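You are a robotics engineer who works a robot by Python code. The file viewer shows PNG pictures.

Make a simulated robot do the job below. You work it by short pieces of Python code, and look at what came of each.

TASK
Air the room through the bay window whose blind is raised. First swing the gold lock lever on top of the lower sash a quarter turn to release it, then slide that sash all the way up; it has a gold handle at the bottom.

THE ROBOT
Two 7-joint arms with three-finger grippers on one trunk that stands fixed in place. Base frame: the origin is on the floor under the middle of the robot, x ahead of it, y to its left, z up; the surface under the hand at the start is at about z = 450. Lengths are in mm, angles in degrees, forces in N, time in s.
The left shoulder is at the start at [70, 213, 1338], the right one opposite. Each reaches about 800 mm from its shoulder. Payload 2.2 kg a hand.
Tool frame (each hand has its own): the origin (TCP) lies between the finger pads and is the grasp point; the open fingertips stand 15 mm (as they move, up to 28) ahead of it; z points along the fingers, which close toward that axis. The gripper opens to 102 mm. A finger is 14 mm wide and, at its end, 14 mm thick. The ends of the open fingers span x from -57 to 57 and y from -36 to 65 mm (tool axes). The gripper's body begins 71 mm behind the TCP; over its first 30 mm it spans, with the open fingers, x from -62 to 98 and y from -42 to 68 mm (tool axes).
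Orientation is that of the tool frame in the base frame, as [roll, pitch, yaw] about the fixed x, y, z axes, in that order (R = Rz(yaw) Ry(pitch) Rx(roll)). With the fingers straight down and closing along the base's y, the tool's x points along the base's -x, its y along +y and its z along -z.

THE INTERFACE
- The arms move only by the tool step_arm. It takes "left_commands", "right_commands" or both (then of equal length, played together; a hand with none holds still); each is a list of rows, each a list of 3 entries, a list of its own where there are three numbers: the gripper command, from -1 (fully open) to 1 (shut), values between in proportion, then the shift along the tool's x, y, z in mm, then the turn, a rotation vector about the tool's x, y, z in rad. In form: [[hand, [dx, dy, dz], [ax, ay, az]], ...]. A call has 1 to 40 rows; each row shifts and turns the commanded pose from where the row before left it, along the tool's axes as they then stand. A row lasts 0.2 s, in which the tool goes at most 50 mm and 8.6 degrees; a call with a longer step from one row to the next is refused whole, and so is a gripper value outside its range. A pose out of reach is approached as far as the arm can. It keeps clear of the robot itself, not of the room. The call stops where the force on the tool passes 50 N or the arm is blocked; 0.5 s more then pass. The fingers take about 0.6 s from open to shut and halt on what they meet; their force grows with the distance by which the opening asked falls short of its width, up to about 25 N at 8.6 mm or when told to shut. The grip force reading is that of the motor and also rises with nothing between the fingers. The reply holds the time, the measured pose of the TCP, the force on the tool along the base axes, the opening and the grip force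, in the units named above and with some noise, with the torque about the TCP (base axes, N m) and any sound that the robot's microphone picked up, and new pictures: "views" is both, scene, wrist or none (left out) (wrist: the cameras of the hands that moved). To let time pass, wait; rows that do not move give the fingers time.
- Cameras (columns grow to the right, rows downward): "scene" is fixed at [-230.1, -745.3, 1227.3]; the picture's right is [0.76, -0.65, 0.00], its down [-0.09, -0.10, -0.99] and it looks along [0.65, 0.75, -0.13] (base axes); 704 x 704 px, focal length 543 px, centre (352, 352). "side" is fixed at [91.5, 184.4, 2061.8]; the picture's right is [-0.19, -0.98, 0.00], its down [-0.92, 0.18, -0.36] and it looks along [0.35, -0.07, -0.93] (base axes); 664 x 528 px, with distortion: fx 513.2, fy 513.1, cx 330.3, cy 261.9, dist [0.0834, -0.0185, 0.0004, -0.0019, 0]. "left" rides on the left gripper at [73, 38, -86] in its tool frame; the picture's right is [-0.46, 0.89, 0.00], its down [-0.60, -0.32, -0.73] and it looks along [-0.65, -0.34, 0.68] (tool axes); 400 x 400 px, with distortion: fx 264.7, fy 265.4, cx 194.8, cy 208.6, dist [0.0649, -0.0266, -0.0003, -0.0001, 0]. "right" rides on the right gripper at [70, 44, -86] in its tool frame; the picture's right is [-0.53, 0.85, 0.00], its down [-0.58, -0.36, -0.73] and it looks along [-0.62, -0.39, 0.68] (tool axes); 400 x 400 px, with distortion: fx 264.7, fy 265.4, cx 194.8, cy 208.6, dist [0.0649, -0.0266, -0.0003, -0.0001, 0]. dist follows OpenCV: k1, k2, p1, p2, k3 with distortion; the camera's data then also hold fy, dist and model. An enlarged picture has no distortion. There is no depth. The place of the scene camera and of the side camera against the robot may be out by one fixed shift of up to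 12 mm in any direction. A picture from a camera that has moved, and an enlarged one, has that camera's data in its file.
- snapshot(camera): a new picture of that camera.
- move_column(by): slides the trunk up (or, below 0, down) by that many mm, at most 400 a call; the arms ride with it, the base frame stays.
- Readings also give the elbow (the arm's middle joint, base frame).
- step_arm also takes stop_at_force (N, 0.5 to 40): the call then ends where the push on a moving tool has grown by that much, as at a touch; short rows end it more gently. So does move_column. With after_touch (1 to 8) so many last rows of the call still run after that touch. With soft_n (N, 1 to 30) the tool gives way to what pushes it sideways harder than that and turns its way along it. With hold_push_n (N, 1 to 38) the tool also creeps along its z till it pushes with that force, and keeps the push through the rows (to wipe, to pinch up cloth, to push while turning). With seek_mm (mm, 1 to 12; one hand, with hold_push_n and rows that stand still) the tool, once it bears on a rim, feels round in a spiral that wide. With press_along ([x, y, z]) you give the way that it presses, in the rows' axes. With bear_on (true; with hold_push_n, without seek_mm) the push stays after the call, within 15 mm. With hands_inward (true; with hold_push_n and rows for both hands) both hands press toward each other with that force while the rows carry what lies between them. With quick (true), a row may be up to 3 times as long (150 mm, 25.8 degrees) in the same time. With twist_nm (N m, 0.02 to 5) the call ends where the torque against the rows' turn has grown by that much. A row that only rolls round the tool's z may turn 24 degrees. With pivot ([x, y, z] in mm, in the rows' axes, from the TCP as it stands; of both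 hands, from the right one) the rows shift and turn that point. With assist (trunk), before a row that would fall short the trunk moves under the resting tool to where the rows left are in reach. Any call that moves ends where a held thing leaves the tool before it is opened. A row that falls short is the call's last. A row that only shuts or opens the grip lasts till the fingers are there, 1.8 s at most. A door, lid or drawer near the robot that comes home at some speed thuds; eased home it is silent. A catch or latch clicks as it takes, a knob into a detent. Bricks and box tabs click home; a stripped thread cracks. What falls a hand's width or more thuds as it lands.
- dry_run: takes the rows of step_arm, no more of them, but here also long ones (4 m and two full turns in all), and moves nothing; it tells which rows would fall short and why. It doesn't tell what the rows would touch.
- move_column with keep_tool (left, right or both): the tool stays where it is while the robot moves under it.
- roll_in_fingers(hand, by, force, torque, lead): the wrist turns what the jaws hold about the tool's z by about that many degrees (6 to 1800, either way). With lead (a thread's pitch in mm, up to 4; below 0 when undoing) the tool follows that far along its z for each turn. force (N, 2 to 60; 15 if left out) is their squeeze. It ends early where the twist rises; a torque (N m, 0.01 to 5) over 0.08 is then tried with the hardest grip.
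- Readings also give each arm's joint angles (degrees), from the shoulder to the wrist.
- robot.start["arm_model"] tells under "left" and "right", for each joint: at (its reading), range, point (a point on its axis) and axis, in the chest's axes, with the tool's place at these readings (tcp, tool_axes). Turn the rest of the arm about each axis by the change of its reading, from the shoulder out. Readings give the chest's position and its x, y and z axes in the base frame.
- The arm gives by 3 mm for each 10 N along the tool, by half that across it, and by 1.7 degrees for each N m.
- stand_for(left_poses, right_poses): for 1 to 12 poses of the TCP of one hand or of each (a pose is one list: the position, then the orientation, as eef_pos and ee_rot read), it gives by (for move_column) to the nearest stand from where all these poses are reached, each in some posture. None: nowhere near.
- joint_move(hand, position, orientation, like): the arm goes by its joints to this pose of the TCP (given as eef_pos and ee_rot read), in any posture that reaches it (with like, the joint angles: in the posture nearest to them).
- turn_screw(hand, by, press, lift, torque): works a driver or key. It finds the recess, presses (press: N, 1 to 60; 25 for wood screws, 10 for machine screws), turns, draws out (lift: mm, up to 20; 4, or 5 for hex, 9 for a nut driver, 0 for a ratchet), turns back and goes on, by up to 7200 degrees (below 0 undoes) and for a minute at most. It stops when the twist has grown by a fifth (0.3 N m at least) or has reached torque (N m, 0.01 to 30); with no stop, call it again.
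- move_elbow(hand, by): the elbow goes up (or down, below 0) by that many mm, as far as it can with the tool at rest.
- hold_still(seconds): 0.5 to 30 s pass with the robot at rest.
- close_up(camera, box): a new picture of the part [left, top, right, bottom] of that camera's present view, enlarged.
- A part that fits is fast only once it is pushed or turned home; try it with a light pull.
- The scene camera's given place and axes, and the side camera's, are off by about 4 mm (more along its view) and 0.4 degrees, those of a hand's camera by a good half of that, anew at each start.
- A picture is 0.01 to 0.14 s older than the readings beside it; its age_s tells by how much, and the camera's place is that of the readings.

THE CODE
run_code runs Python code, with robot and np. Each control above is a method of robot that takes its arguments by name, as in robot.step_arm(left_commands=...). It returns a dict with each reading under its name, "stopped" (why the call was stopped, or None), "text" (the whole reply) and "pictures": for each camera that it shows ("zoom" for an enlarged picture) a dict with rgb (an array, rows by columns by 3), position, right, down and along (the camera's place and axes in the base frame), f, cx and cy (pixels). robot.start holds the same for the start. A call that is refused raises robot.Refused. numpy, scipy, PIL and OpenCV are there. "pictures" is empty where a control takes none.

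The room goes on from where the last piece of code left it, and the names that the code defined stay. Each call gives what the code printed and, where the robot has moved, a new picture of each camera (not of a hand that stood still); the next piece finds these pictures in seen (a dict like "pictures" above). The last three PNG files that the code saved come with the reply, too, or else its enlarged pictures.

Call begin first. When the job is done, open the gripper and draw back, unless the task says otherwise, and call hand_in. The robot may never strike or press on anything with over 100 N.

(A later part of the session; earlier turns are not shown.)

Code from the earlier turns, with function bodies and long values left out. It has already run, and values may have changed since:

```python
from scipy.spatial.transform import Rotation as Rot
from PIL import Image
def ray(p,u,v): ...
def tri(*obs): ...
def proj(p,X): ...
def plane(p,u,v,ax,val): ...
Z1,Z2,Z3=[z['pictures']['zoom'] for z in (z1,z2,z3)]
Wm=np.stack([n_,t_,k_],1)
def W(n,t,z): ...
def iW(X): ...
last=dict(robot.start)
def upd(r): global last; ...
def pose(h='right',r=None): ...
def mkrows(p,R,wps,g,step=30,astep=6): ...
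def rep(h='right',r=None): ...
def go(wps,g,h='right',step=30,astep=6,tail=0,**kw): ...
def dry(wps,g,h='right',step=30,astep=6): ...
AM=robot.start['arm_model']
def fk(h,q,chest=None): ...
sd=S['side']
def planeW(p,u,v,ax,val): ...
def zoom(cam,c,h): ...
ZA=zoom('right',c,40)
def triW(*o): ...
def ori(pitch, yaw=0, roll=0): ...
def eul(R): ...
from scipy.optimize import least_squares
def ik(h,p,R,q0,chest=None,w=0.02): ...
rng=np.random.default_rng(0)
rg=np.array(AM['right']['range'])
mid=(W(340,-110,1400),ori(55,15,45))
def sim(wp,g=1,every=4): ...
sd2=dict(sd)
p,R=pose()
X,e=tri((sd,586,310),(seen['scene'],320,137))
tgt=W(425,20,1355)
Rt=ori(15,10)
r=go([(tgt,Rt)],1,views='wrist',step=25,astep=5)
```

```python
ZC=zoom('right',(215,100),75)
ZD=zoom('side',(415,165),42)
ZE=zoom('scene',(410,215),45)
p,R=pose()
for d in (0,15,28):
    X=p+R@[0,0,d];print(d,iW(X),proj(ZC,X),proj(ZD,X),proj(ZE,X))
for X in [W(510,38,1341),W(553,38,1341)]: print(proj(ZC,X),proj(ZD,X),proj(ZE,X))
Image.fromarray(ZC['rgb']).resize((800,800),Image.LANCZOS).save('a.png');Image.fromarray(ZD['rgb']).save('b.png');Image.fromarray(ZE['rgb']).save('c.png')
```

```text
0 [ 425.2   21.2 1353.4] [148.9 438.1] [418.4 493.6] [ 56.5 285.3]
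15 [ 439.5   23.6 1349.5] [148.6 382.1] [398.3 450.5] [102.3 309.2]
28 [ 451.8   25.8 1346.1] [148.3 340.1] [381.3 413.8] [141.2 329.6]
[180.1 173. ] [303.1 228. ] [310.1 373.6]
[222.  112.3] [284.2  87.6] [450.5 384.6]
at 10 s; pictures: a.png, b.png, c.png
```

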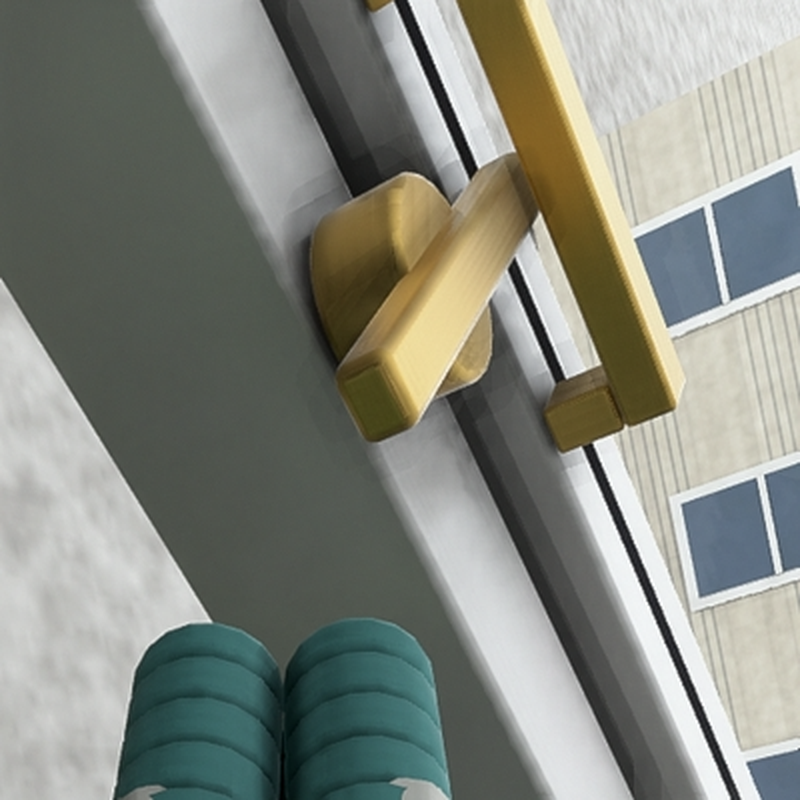

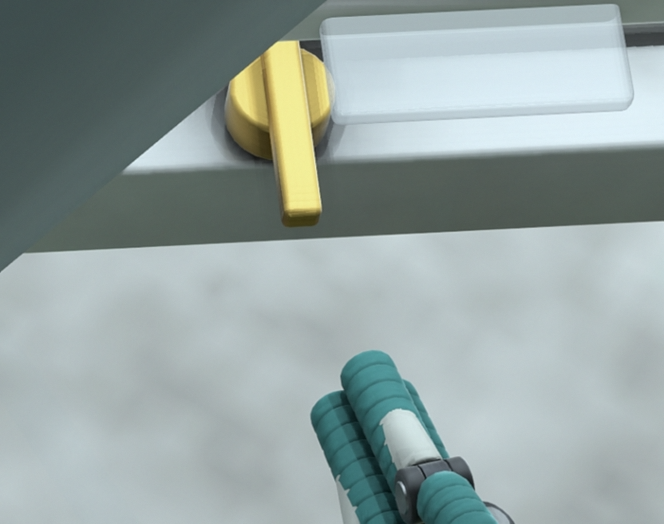

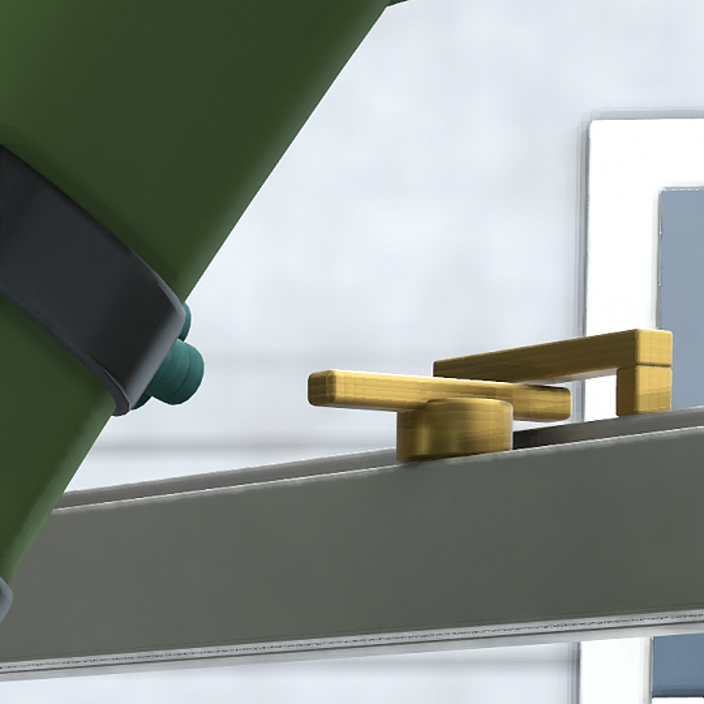

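```python
print('tip top',triW((ZC,197,194),(ZA,271,99)),triW((ZC,197,194),(ZD,301,212)),triW((ZC,197,194),(ZE,321,372)),triW((ZD,301,212),(ZE,321,372)))
print('right-lower tip',triW((ZD,399,388),(ZE,188,371)))
X,e=tri((ZD,368,362),(ZC,180,319));print('top tip',iW(X),R.T@(X-p),e)
X,e=tri((ZD,334,402),(ZC,103,320));print('LL tip',iW(X),R.T@(X-p),e)
for f in [(0,10),(8.7,-5),(-8.7,-5)]:
    for d in (22,28):
        X=p+R@[f[0],f[1],d];print(f,d,iW(X),proj(ZC,X),proj(ZD,X),proj(ZE,X))
print('rail front',[planeW(ZC,*uv,2,1321) for uv in [(72,0),(278,400)]])
print('hub top', planeW(ZC,222,142,2,1333))
```

```text
tip top (array([ 499.8,   34.3, 1346.6]), array([0.5, 0.5])) (array([ 514.3,   34.4, 1340.8]), array([3.6, 3.6])) (array([ 509.4,   32.2, 1341.7]), array([1.1, 1.1])) (array([ 514. ,   38.4, 1341.8]), array([0.3, 0.3]))
right-lower tip (array([ 462. ,   19.4, 1337.7]), array([1.6, 1.6]))
top tip [ 464.5   25.2 1348. ] [-2.8  5.1 39.5] [2.8 2.8]
LL tip [ 462.1   31.7 1332.8] [ 4.1 -9.8 42.2] [2.8 2.8]
(0, 10) 22 [ 448.7   25.3 1357.3] [194.3 335.4] [392.5 402.8] [131.7 277.2]
(0, 10) 28 [ 454.4   26.3 1355.7] [192.8 316.9] [384.5 385.9] [149.5 286.8]
(8.7, -5) 22 [ 443.3   33.1 1342.8] [100.7 338.3] [354.3 451.6] [ 91.6 345.3]
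(8.7, -5) 28 [ 449.    34.1 1341.2] [102.  319.7] [346.6 434.7] [109.5 354.5]
(-8.7, -5) 22 [ 446.3   16.  1342.8] [150.3 399.4] [420.5 437.3] [147.2 338.2]
(-8.7, -5) 28 [ 452.    17.  1341.3] [150.1 380.5] [412.6 420.5] [165.1 347.5]
rail front [array([ 541.3,   80.9, 1321. ]), array([ 543.4,  -55.1, 1321. ])]
hub top [ 564.6   28.1 1333. ]
at 10 s; pictures: none, as the robot has not moved
```

```python
print('rail front',[planeW(ZC,*uv,2,1326.5) for uv in [(72,0),(278,400)]],[planeW(ZA,*uv,2,1326.5) for uv in [(0,80),(400,122)]])
print('hub top', planeW(ZC,222,142,2,1338.7),planeW(ZA,213,170,2,1338.7))
print('keeper corner',triW((ZC,338,205),(ZA,75,246)))
print('post foot',triW((ZC,281,226),(ZA,70,196)))
OFF=np.array([-14,-4,5.])
print('scene+side hub', triW((Z1,298,360),(Z2,311,209))[0]+OFF)
for X in [W(499.5,34.5,1346.7),W(542,34.5,1346.7),W(542,34.5,1326.5)]: print(proj(ZC,X)*2,proj(ZA,X)*2)
```

```text
rail front [array([ 530. ,   80.7, 1326.5]), array([ 531.9,  -47.6, 1326.5])] [array([ 528.1,  -35.5, 1326.5]), array([ 526. ,   94.4, 1326.5])]
hub top [ 549.6   31.5 1338.7] [ 545.1   37.4 1338.7]
keeper corner (array([ 565. ,   -3.9, 1358.6]), array([0., 0.]))
post foot (array([ 564.5,   -3.2, 1339.9]), array([0.4, 0.4]))
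scene+side hub [ 541.    34.4 1342.9]
[390.4 390.7] [545.7 201.6]
[472.6 258.9] [426.9 369.6]
[347.9 319.6] [400.6 263.5]
at 10 s; pictures: none, as the robot has not moved
```

```python
HUB=np.array([543,34.]);ZL=1342.5
def tcp_for(tip,R,loc): return W(*tip)-R@np.array(loc,float)
RL=(-8.7,-5,21);LL=(8.7,-5,21)
Rt=ori(15,10)
r=go([(tcp_for((470,56,ZL),Rt,RL),Rt)],1,step=15)
r=go([(tcp_for((509,55,ZL),Rt,RL),Rt)],1,step=5,stop_at_force=4,tail=3)
p,R=pose();print('tip',iW(p+R@RL))
ZD=zoom('side',(405,155),42);ZE=zoom('scene',(410,215),45)
```

```text
t 11.7 stopped None | W pos [ 448.7   60.5 1353.5] rot [104.9, 0.0, 92.8] F(W) [ 0.2 -0.3 -0.2] T [0.0, 0.0, -0.02] w 0.0 gf 24.7 
   q [149.5, 19.7, -94.7, 113.0, -107.6, 84.1, 3.7] elbow W [ 258.9 -258.3 1410.2] chest z 1156.8
   >> right joints allow a turn about the tool's z of: [180.0, -180.0]
t 14.2 stopped None | W pos [ 488.6   60.5 1352.7] rot [104.7, -0.1, 92.1] F(W) [0.2 0.  1.5] T [0.0, 0.0, -0.01] w 0.0 gf 24.1 
   q [146.8, 19.6, -98.4, 108.3, -111.2, 80.0, 0.9] elbow W [ 270.7 -253.3 1399.6] chest z 1156.5
   >> right joints allow a turn about the tool's z of: [190.0, -180.0]
tip [ 508.8   55.2 1342.5]
at 14 s; pictures: scene, right, side, 027_zoom.png, 028_zoom.png
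```

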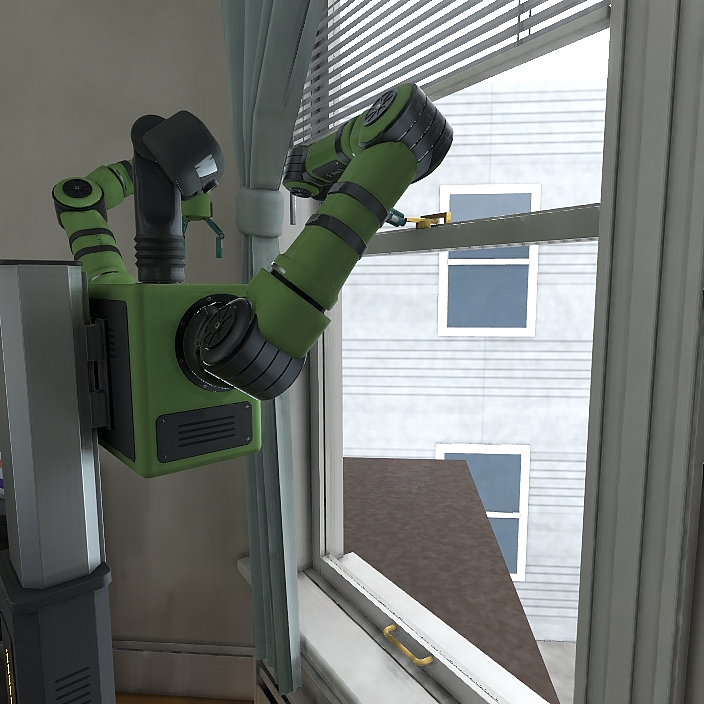

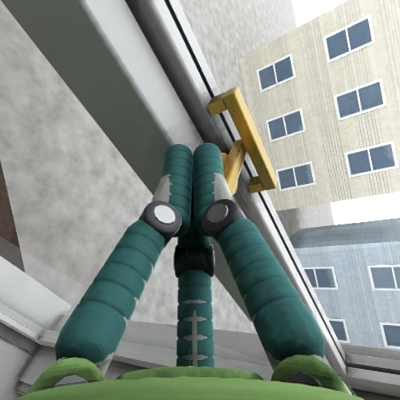

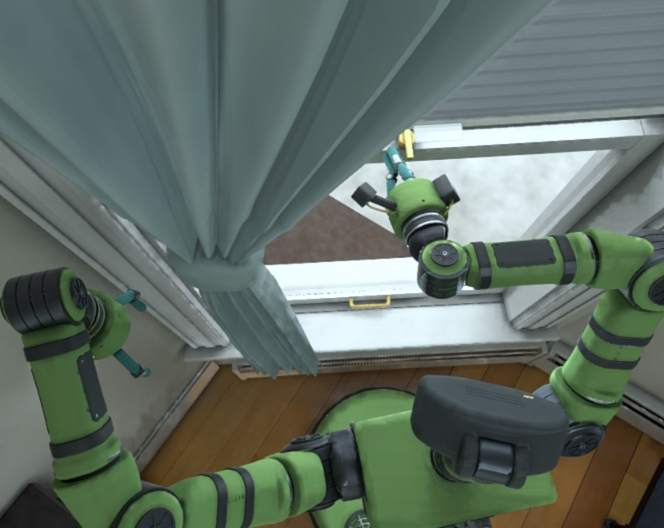

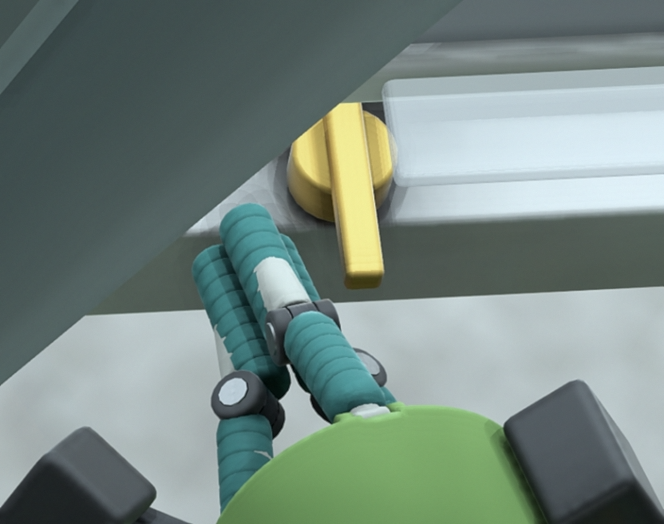

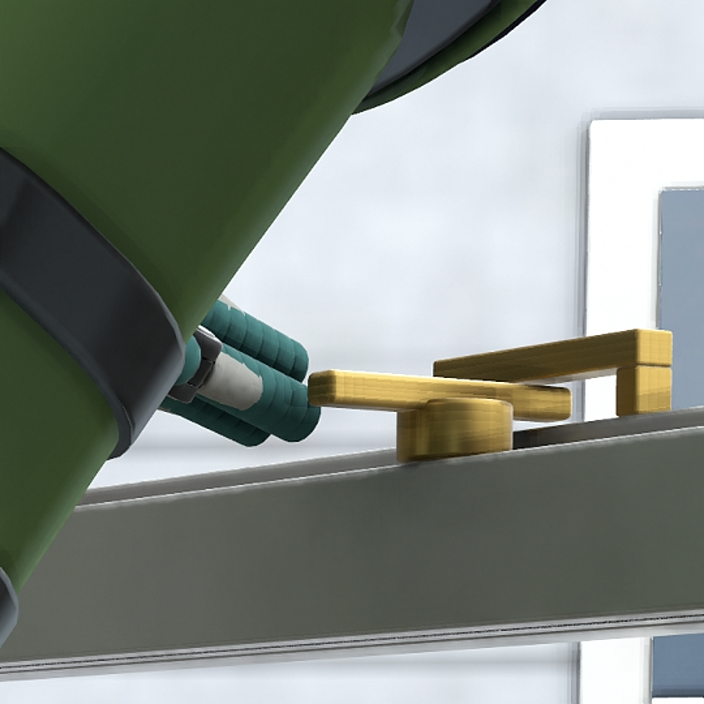

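```python
ZL=1345.5
r=go([(tcp_for((508,54,ZL),Rt,RL),Rt)],1,step=5)
r=go([(tcp_for((508,36,ZL),Rt,RL),Rt)],1,step=1.5,stop_at_force=6,tail=0)
p,R=pose();print('tip',iW(p+R@RL))
ZD=zoom('side',(405,155),42);ZE=zoom('scene',(410,215),45)
```

```text
t 15.0 stopped None | W pos [ 488.3   59.  1355.4] rot [105.7, 0.1, 92.2] F(W) [-0.1 -0.9  1. ] T [0.01, -0.03, 0.02] w 0.0 gf 25.1 
   q [146.9, 19.9, -98.0, 107.6, -110.0, 80.0, -0.4] elbow W [ 269.1 -255.2 1400.3] chest z 1156.5
   >> right joints allow a turn about the tool's z of: [190.0, -170.0]
t 18.1 stopped None | W pos [ 487.8   42.6 1355. ] rot [104.7, -0.3, 92.2] F(W) [-0.1 -0.2 -0.1] T [0.01, -0.01, -0.01] w 0.0 gf 24.6 
   q [147.1, 23.1, -98.2, 111.0, -111.4, 79.9, 0.3] elbow W [ 267.  -273.4 1396. ] chest z 1156.5
   >> right joints allow a turn about the tool's z of: [190.0, -180.0]
tip [ 508.    37.4 1344.8]
at 18 s; pictures: scene, right, side, 032_zoom.png, 033_zoom.png
```

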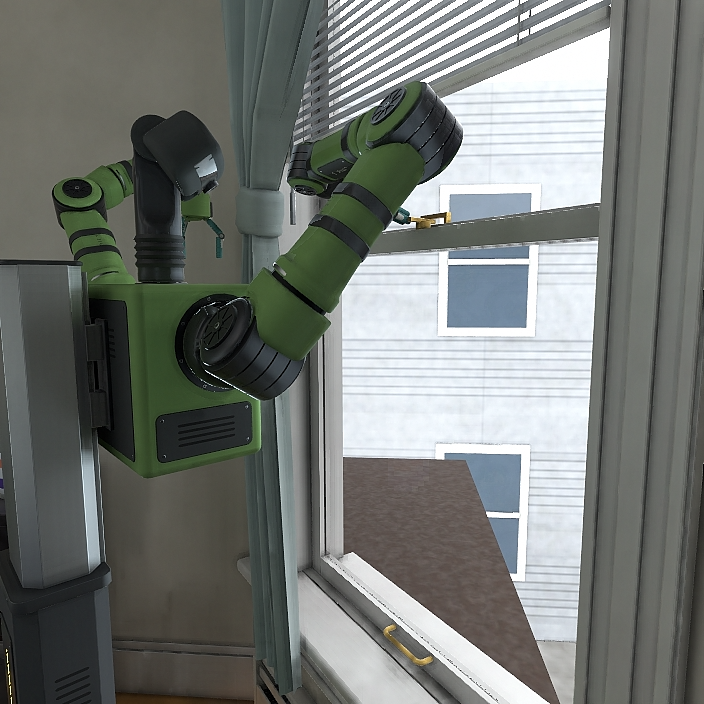

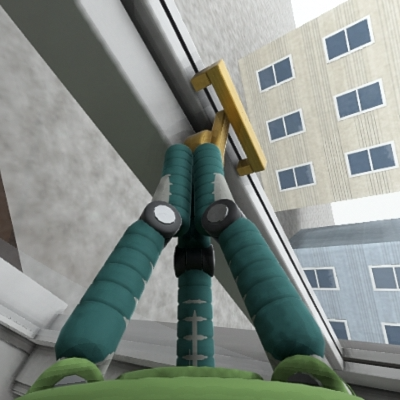

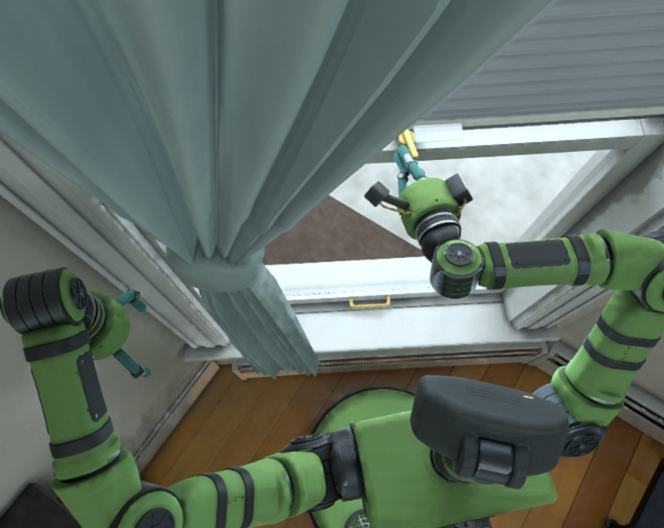

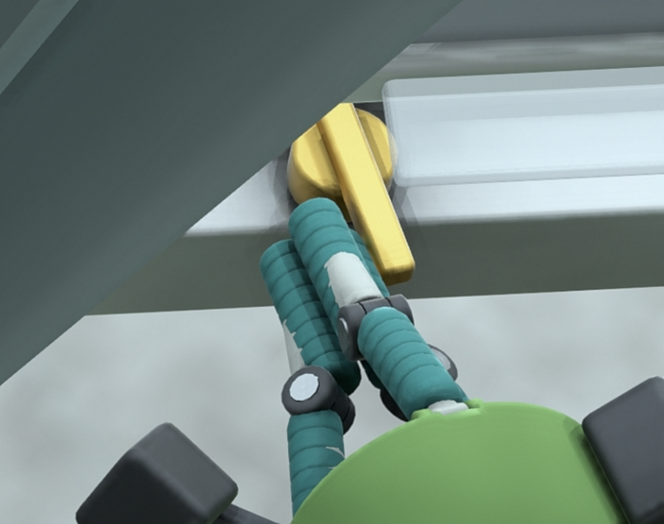

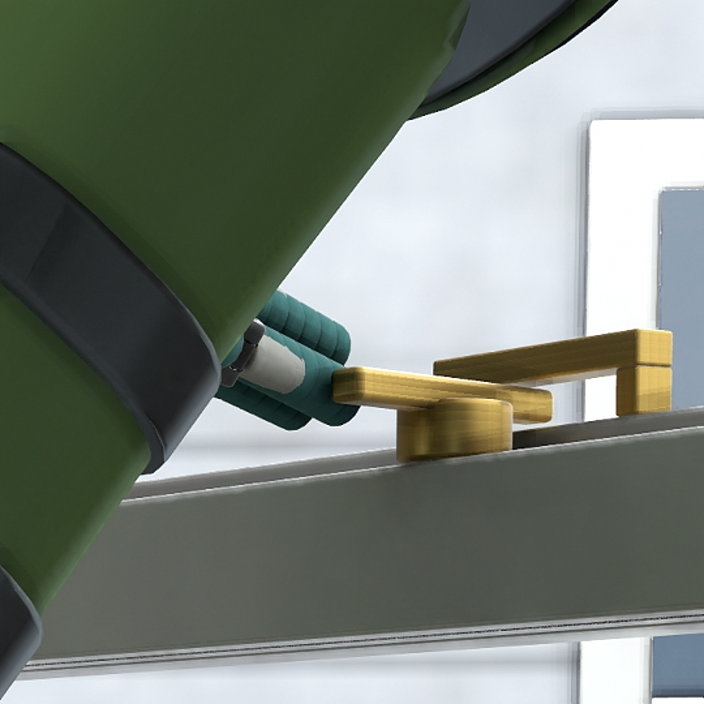

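```python
def arc(phi,r=36):
    a=np.radians(phi);c=HUB+r*np.array([-np.cos(a),-np.sin(a)])+12*np.array([-np.sin(a),np.cos(a)])
    return (tcp_for((c[0],c[1],1345),Rt,RL),Rt)
r=go([arc(a) for a in range(18,67,4)],1,step=3,stop_at_force=7)
p,R=pose();print('tip',iW(p+R@RL))
ZD=zoom('side',(415,150),42);ZE=zoom('scene',(425,215),45)
```

```text
t 21.4 stopped None | W pos [ 496.7   10.5 1356.7] rot [104.9, 0.1, 92.2] F(W) [0.4 0.8 1.1] T [0.0, -0.03, 0.04] w 0.0 gf 25.2 
   q [146.8, 29.4, -98.4, 113.7, -111.6, 78.8, -3.4] elbow W [ 269.3 -304.4 1386.7] chest z 1156.5
   >> right joints allow a turn about the tool's z of: [200.0, -170.0]
tip [ 516.9    5.2 1346.5]
at 21 s; pictures: scene, right, side, 036_zoom.png, 037_zoom.png
```

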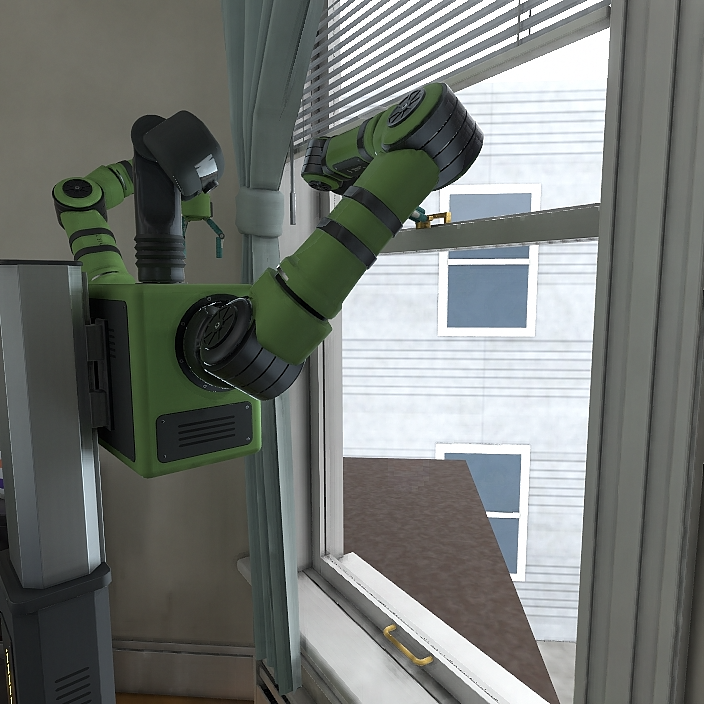

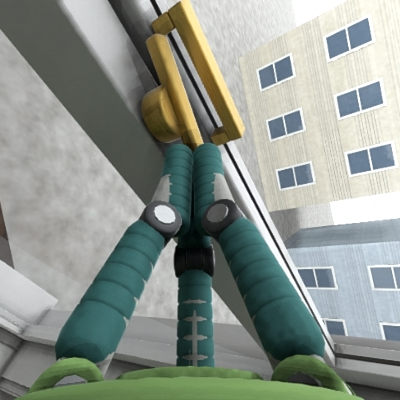

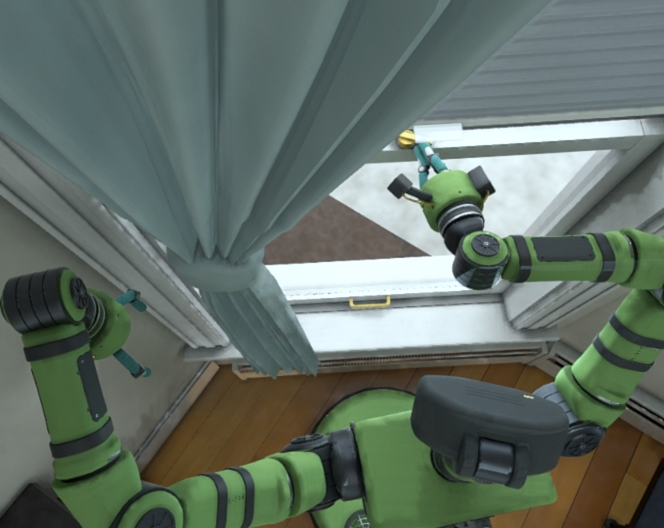

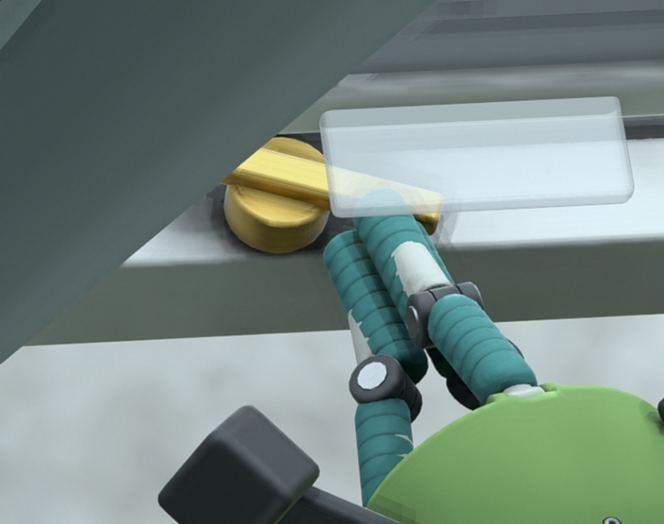

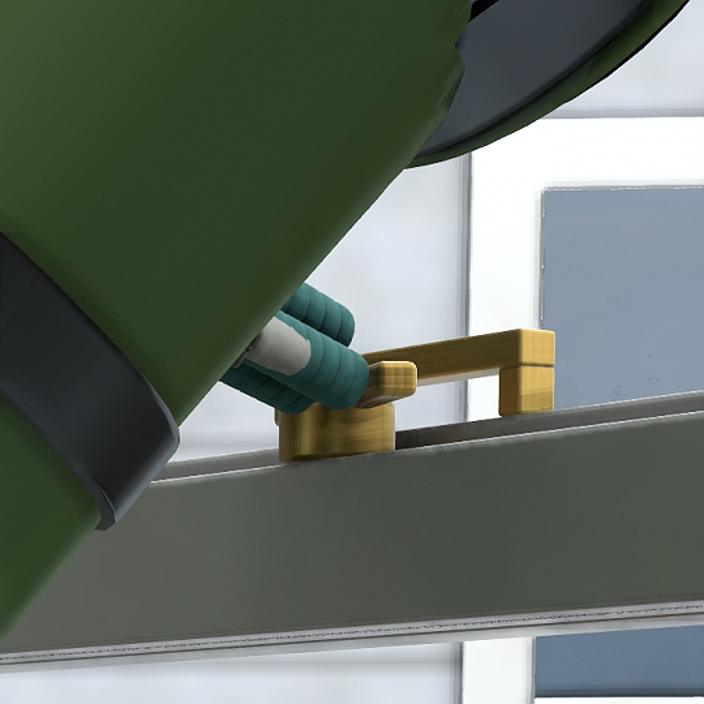

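```python
r=go([arc(a,35) for a in range(68,89,2)],1,step=3,stop_at_force=5)
p,R=pose();print('tip',iW(p+R@RL))
ZD=zoom('side',(415,150),42);ZC=zoom('right',(180,90),80)
```

```text
t 24.1 stopped None | W pos [ 510.     6.1 1354.9] rot [104.9, 0.1, 92.3] F(W) [0.6 0.7 0.4] T [-0.03, 0.0, 0.02] w 0.0 gf 24.8 
   q [145.5, 30.2, -99.1, 112.7, -113.0, 77.6, -4.7] elbow W [ 274.7 -305.2 1383.8] chest z 1156.5
   >> right joints allow a turn about the tool's z of: [200.0, -170.0]
tip [ 530.2    0.8 1344.7]
at 24 s; pictures: scene, right, side, 040_zoom.png, 041_zoom.png
```

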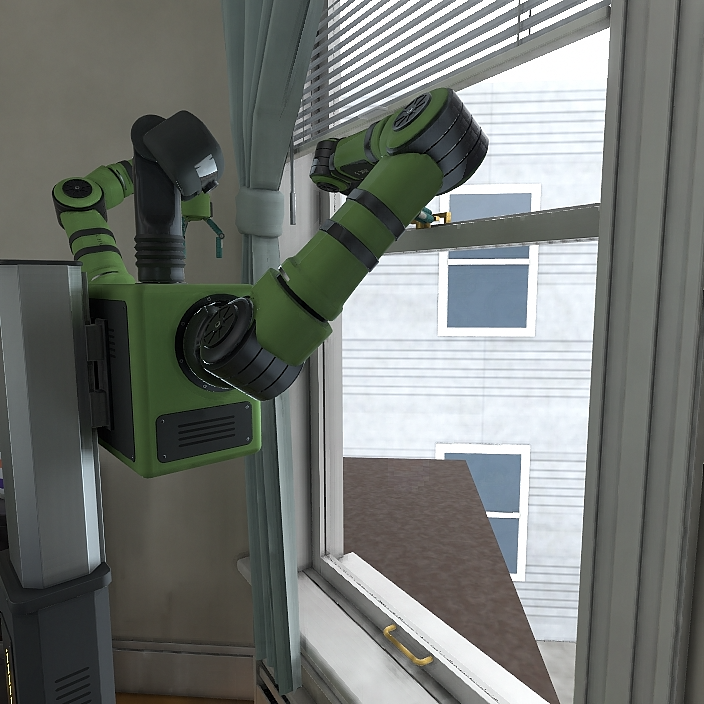

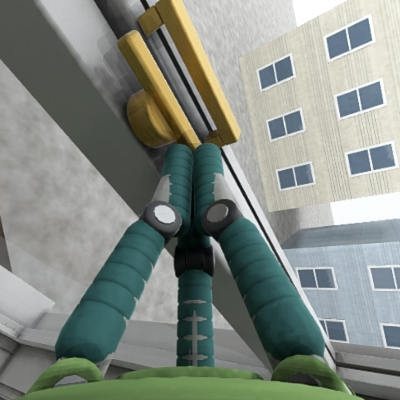

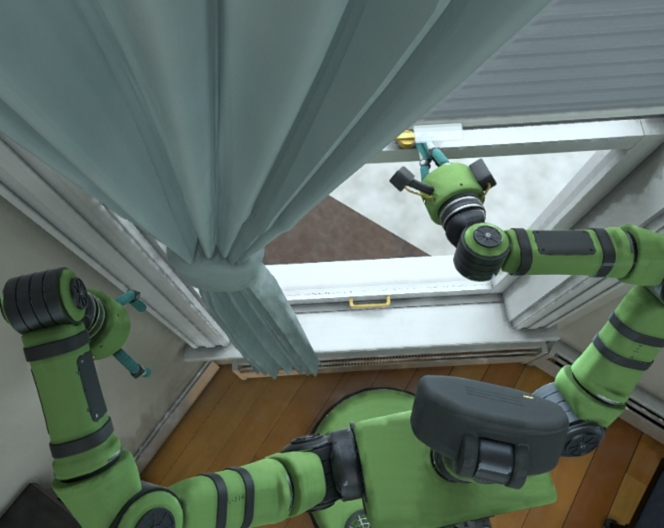

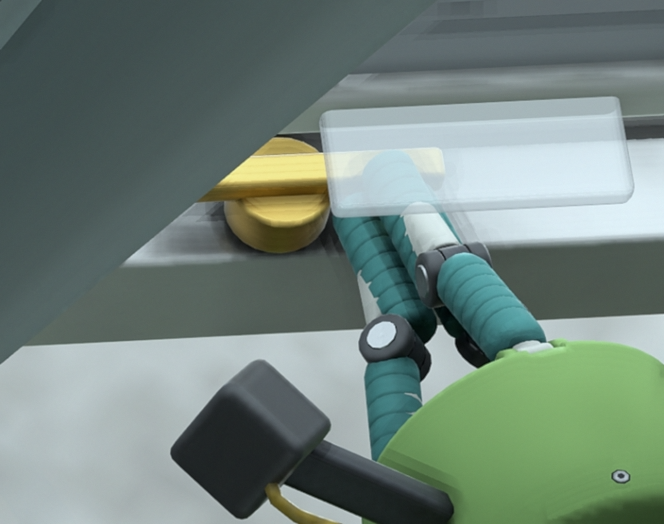

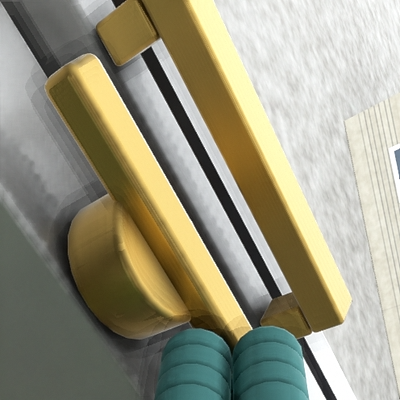

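```python
r=go([(W(480,8,1357),Rt),(W(420,15,1357),Rt)],1,step=15,tail=1)
ZD=zoom('side',(412,140),30);ZC=zoom('right',proj(r['pictures'].get('right',robot.snapshot(camera='right')['pictures']['right']),W(543,30,1345)),45)
```

```text
t 26.2 stopped None | W pos [ 419.    14.1 1356.8] rot [104.9, 0.1, 92.2] F(W) [-0.3  1.1 -0.5] T [-0.02, 0.03, 0.03] w 0.0 gf 25.0 
   q [153.3, 28.2, -92.4, 121.6, -103.1, 86.6, 3.2] elbow W [ 241.5 -300.5 1408.1] chest z 1156.5
   >> right joints allow a turn about the tool's z of: [180.0, -170.0]
at 26 s; pictures: scene, right, side, 044_zoom.png, 046_zoom.png
```

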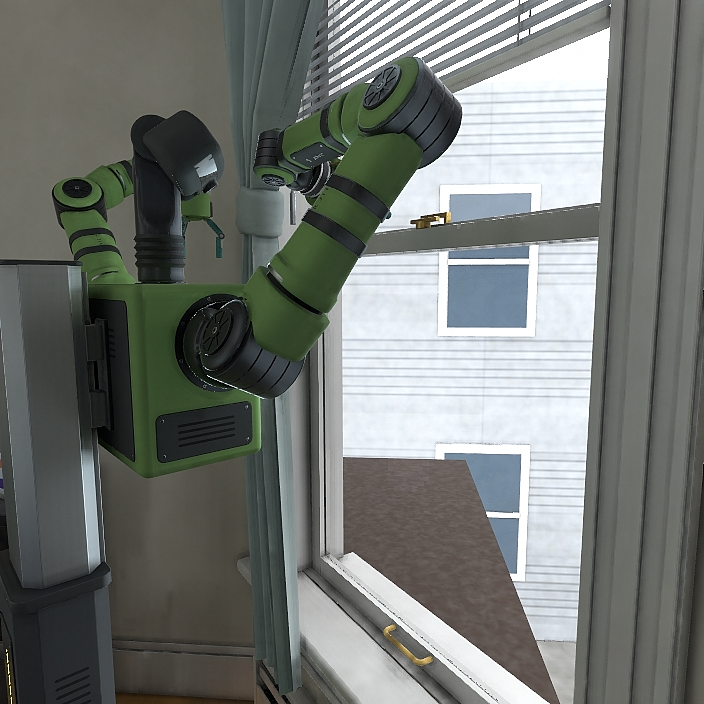

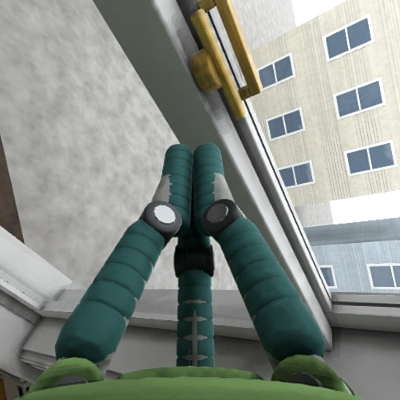

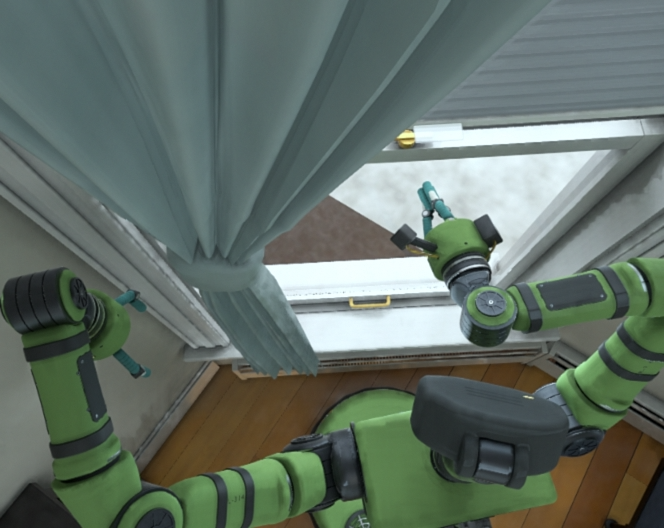

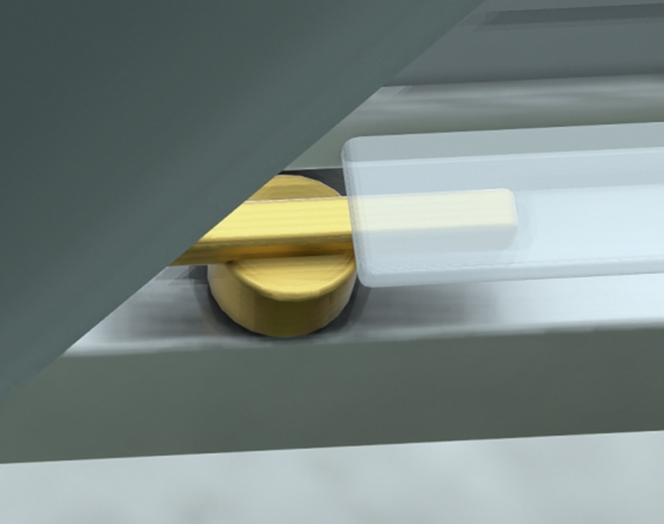

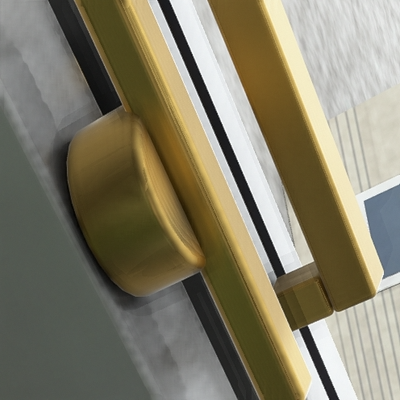

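```python
Rh=ori(25,0)
sim([(W(440,40,1330),ori(20,0)),(W(440,40,880),Rh)],every=2)
```

```text
17 every row is in reach
0 [ 152.5   22.1  -94.3  117.1 -101.7   89.7    6.6] 0.0 [ 429.5   27.  1343.4] el [ 245.1 -269.9 1413. ] wr [ 226.6    9.3 1407.4]
2 [ 149.6   16.1  -97.6  116.5 -101.7   92.2   14.3] 0.0 [ 440.   40. 1300.] el [ 258.9 -236.8 1411.4] wr [ 239.8   39.9 1374.2]
4 [ 145.7   14.1 -101.   124.2 -105.9   92.3   24.7] 0.0 [ 440.   40. 1240.] el [ 276.8 -224.5 1400.7] wr [ 240.7   39.9 1316.5]
6 [ 140.8   10.6 -105.6  129.8 -111.2   93.2   35.1] 0.0 [ 440.   40. 1180.] el [ 297.5 -203.4 1385.3] wr [ 241.6   39.9 1258.9]
8 [ 134.7    5.7 -111.2  133.  -117.5   94.8   44.8] 0.0 [ 440.   40. 1120.] el [ 319.7 -175.5 1362.2] wr [ 242.5   40.  1201.2]
10 [ 127.5    0.3 -118.   133.6 -124.2   96.8   53.4] 0.0 [ 440.   40. 1060.] el [ 340.9 -144.9 1329.6] wr [ 243.5   40.  1143.5]
12 [ 119.4   -5.1 -125.4  131.6 -130.7   98.4   60.4] 0.0 [ 440.   40. 1000.] el [ 357.8 -116.2 1288.5] wr [ 244.5   40.  1085.7]
14 [ 110.6   -9.8 -133.   127.  -136.6   99.2   65.6] 0.0 [440.  40. 940.] el [ 368.4  -92.7 1241.6] wr [ 245.5   40.  1028. ]
16 [ 101.4  -13.5 -140.2  120.3 -141.7   98.7   69.1] 0.0 [440.  40. 880.] el [ 372.1  -75.8 1192. ] wr [246.5  40.  970.3]
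at 26 s; pictures: scene, side
```

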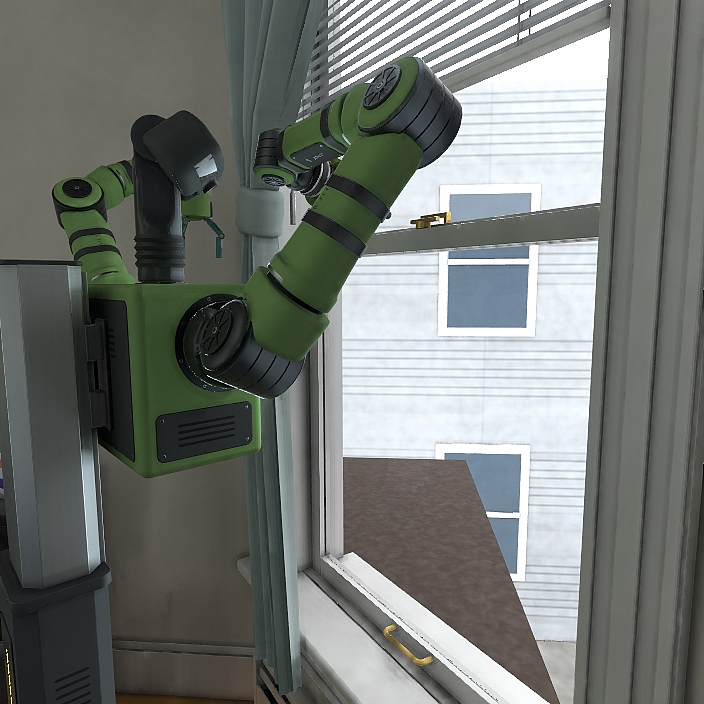

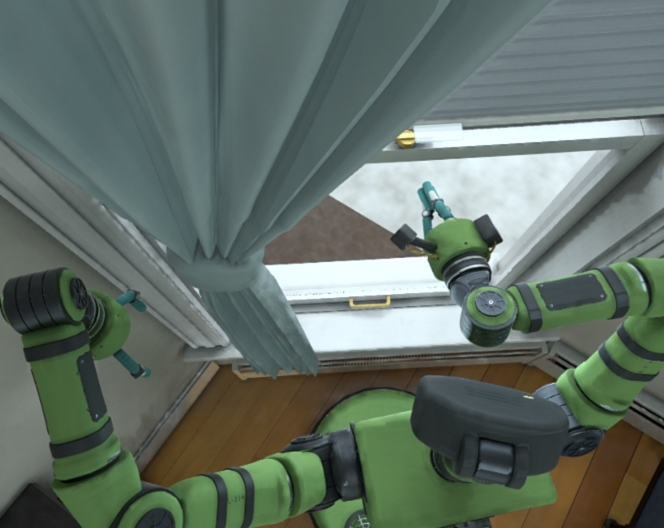

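```python
r=go([(W(435,40,1330),ori(20,0)),(W(435,40,1150),Rh)],1,step=20)
if r['stopped'] is None and iW(r['right_elbow'])[0]<370:
    r=go([(W(435,40,960),Rh)],1,step=20)
```

```text
t 29.1 stopped None | W pos [ 433.9   39.4 1149.6] rot [115.0, 0.1, 82.8] F(W) [ 0.3 -0.9  0.1] T [0.0, 0.0, 0.0] w 0.0 gf 24.6 
   q [137.3, 9.6, -106.3, 131.5, -111.7, 93.0, 38.0] elbow W [ 309.9 -198.1 1375.9] chest z 1156.8
   >> right joints allow a turn about the tool's z of: [140.0, -220.0]
t 31.6 stopped None | W pos [433.5  42.3 961.8] rot [115.4, -0.2, 82.3] F(W) [ 1.   0.1 -1.4] T [-0.01, 0.02, -0.02] w 0.0 gf 24.8 
   q [114.3, -8.5, -129.2, 129.3, -132.9, 98.4, 64.2] elbow W [ 361.3  -98.5 1261.1] chest z 1157.3
   >> right joints allow a turn about the tool's z of: [130.0, -50.0]
at 32 s; pictures: scene, right, side
```

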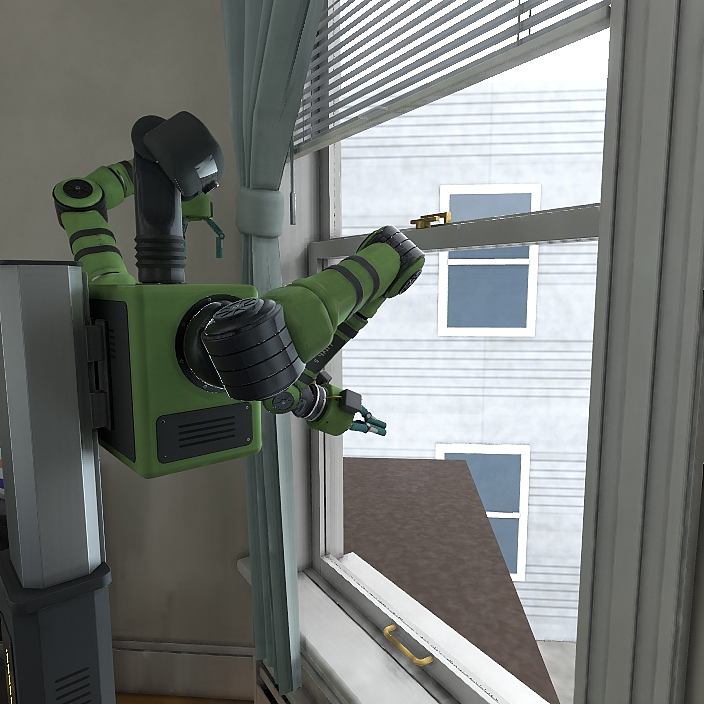

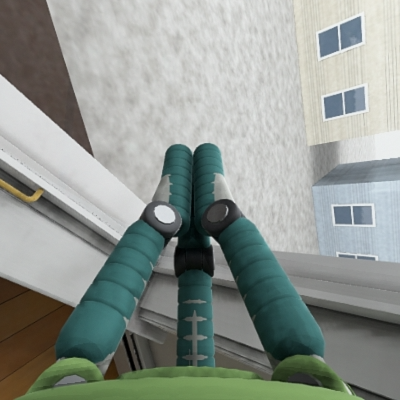

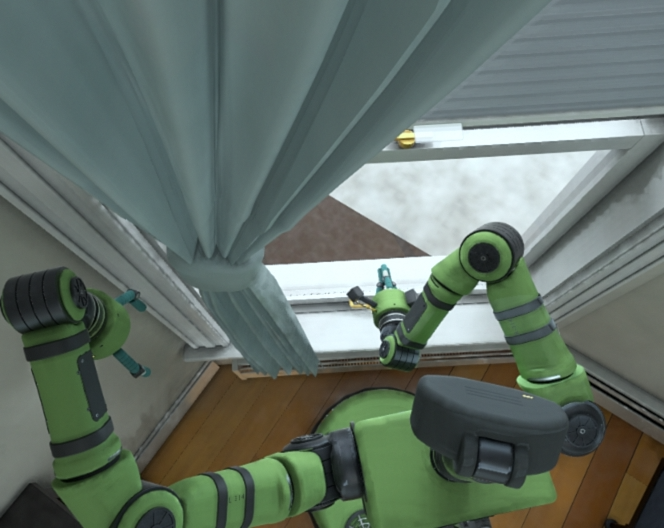

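```python
def ik_el(p,R,q0,ez,chest=None):
    rg=np.array(AM['right']['range']);q0=np.clip(np.array(q0,float),rg[:,0]+.5,rg[:,1]-.5)
    def f(q):
        a,A,pts=fk('right',q,chest);return np.r_[a-p,200*Rot.from_matrix(R.T@A).as_rotvec(),0.3*(pts[3][2]-ez),0.005*(q-q0)]
    s=least_squares(f,q0,bounds=(rg[:,0],rg[:,1]));return s.x,np.linalg.norm(s.fun[:6])
for tp in [W(435,40,960),W(500,35,960)]:
    q=last['right_joint angles']
    for ez in range(1260,860,-40):
        q,e=ik_el(tp,Rh,q,ez);print(q,round(e,1),iW(fk('right',q)[2][3]))
    print()
```

```text
[ 113.9   -8.5 -130.   129.3 -133.7   98.7   64.4] 0.0 [ 364.  -99. 1260.]
[ 105.1   -1.8 -124.6  129.3 -140.3  106.7   55.6] 0.0 [ 385.7 -129.5 1220. ]
[  96.9    3.2 -119.   129.3 -147.3  112.8   46.7] 0.0 [ 396.5 -153.6 1180. ]
[  91.3    6.8 -114.9  129.4 -153.   115.    39.8] 3.4 [ 399.7 -171.4 1152.3]
[  86.2   10.7 -110.9  129.8 -158.9  115.    32.7] 10.4 [ 399.5 -191.  1127. ]
[  80.8   13.7 -106.3  130.1 -164.   115.    25.7] 15.6 [ 396.  -206.7 1101.4]
[  79.    14.3 -103.9  129.9 -164.   115.    23.4] 18.0 [ 394.4 -209.9 1093.7]
[  77.3   14.9 -101.4  129.7 -164.   115.    20.9] 21.2 [ 392.5 -213.2 1085.9]
[  75.4   15.5  -98.8  129.6 -164.   115.    18.5] 24.9 [ 390.3 -216.4 1078. ]
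[  73.5   16.1  -96.1  129.6 -164.   115.    15.9] 29.0 [ 387.9 -219.5 1070. ]

[ 113.7   -1.3 -133.6  121.7 -140.6   89.2   55.7] 0.0 [ 375.8 -136.9 1260. ]
[ 105.2    5.9 -126.2  121.7 -146.8   96.3   46.1] 0.0 [ 393.  -170.1 1220. ]
[  97.    11.  -118.8  121.7 -153.1  101.4   37.1] 0.0 [ 400.3 -194.6 1180. ]
[  88.7   14.8 -111.2  121.7 -159.8  105.3   28.1] 0.0 [ 400.6 -212.9 1140. ]
[  82.7   16.6 -105.2  121.5 -164.   107.4   21.4] 2.1 [ 397.2 -221.7 1111.9]
[  80.5   16.8 -102.1  121.1 -164.   108.2   18.6] 7.1 [ 395.5 -222.8 1102.4]
[  78.5   17.1  -99.2  120.8 -164.   108.9   16. ] 11.9 [ 393.6 -224.  1093.5]
[  76.5   17.3  -96.3  120.6 -164.   109.4   13.4] 16.6 [ 391.6 -225.6 1085.1]
[  74.6   17.7  -93.4  120.5 -164.   109.7   10.8] 21.3 [ 389.3 -227.4 1077. ]
[  72.7   18.   -90.5  120.6 -164.   109.8    8.2] 26.0 [ 386.8 -229.7 1069. ]
at 32 s; pictures: none, as the robot has not moved
```

```python
r=upd(robot.move_column(by=-200));rep();print(r['left_force'],r['left_eef_pos'])
if r['stopped'] is None and np.linalg.norm(r['left_force'])<4:
    r=upd(robot.move_column(by=-180));rep();print(r['left_force'],r['left_eef_pos'])
```

```text
t 34.5 stopped None | W pos [433.1  42.7 762.3] rot [115.5, -0.3, 82.0] F(W) [-0.7 -0.4  0.4] T [0.0, -0.01, 0.02] w 0.0 gf 24.7 
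   q [114.4, -8.9, -129.6, 129.1, -132.8, 98.0, 64.6] elbow W [ 364.9  -99.  1063. ] chest z 959.0
[-0.1, -0.2, -0.6] [302.5, 453.1, 1102.4]
t 37.3 stopped None | W pos [433.8  42.3 582.8] rot [115.5, -0.3, 82.0] F(W) [-0.7  0.5 -0.3] T [-0.03, 0.0, 0.01] w 0.0 gf 25.2 
   q [114.5, -9.0, -129.7, 129.1, -132.8, 97.9, 64.8] elbow W [360.2 -96.3 881.9] chest z 779.2
[-0.6, 0.5, -0.1] [302.3, 452.0, 922.7]
at 37 s; pictures: scene, right, left, side
```

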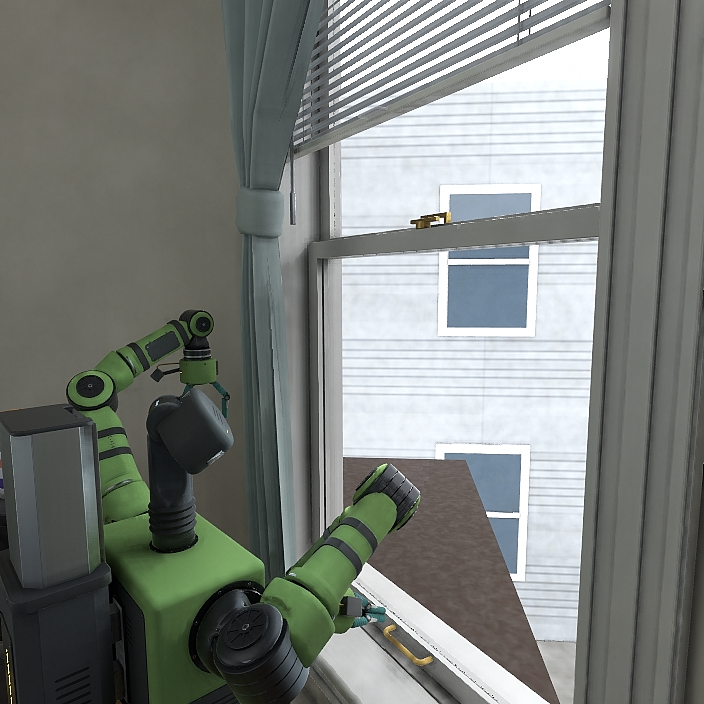

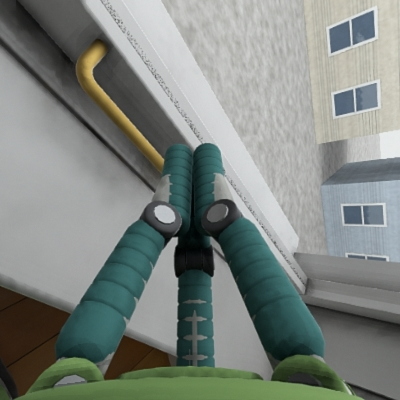

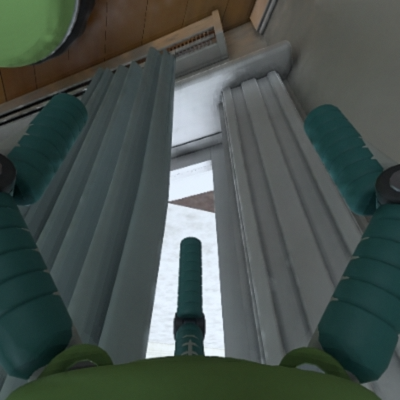

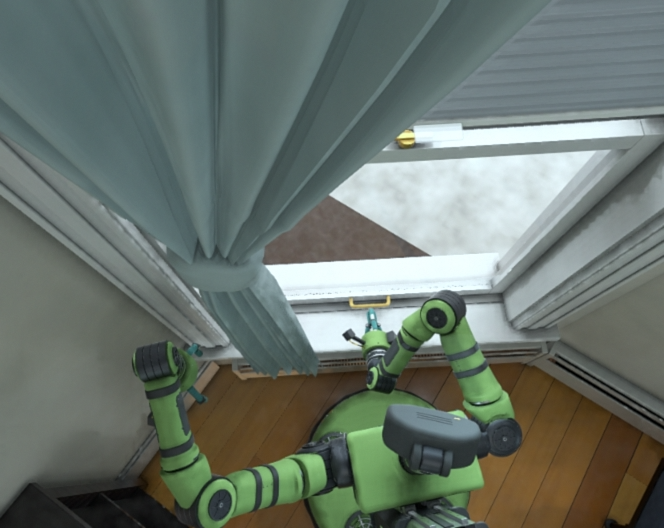

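```python
r=go([(W(435,36,590),Rh)],-1,tail=5,views='wrist');P1=r['pictures']['right']
H1=robot.close_up(camera='right',box=[0,0,260,260])['pictures']['zoom']
r=upd(robot.move_column(by=-65));rep()
r=go([(W(445,36,520),Rh)],-1,tail=2,step=10,views='wrist',stop_at_force=5);P2=r['pictures']['right']
H2=robot.close_up(camera='right',box=[40,0,300,260])['pictures']['zoom']
Image.fromarray(H1['rgb']).resize((800,800),Image.LANCZOS).save('a.png');Image.fromarray(H2['rgb']).resize((800,800),Image.LANCZOS).save('b.png')
```

```text
t 38.6 stopped None | W pos [432.9  35.9 590. ] rot [114.7, 0.1, 82.5] F(W) [-0.  -0.4 -0.5] T [-0.03, 0.05, 0.02] w 99.9 gf 0.1 
   q [115.8, -8.0, -129.7, 130.9, -133.0, 98.3, 64.6] elbow W [ 361.9 -100.8  888.6] chest z 779.2
   >> right joints allow a turn about the tool's z of: [130.0, -50.0]
t 40.1 stopped None | W pos [433.6  35.6 525. ] rot [114.9, 0.2, 82.6] F(W) [-0.8  0.1 -1. ] T [-0.01, -0.03, -0.01] w 99.9 gf 0.1 
   q [115.9, -8.0, -129.7, 131.0, -133.0, 98.2, 64.7] elbow W [ 362.8 -104.2  824.4] chest z 713.1
t 41.1 stopped None | W pos [443.3  36.4 518.4] rot [114.9, 0.3, 82.6] F(W) [ 0.   0.  -0.2] T [0.02, -0.01, -0.04] w 99.9 gf 0.0 
   q [115.2, -7.6, -131.2, 129.2, -134.5, 96.6, 63.9] elbow W [ 361.1 -106.   822.3] chest z 713.0
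   >> right joints allow a turn about the tool's z of: [130.0, -50.0]
at 41 s; pictures: scene, right, left, side, a.png, b.png
```

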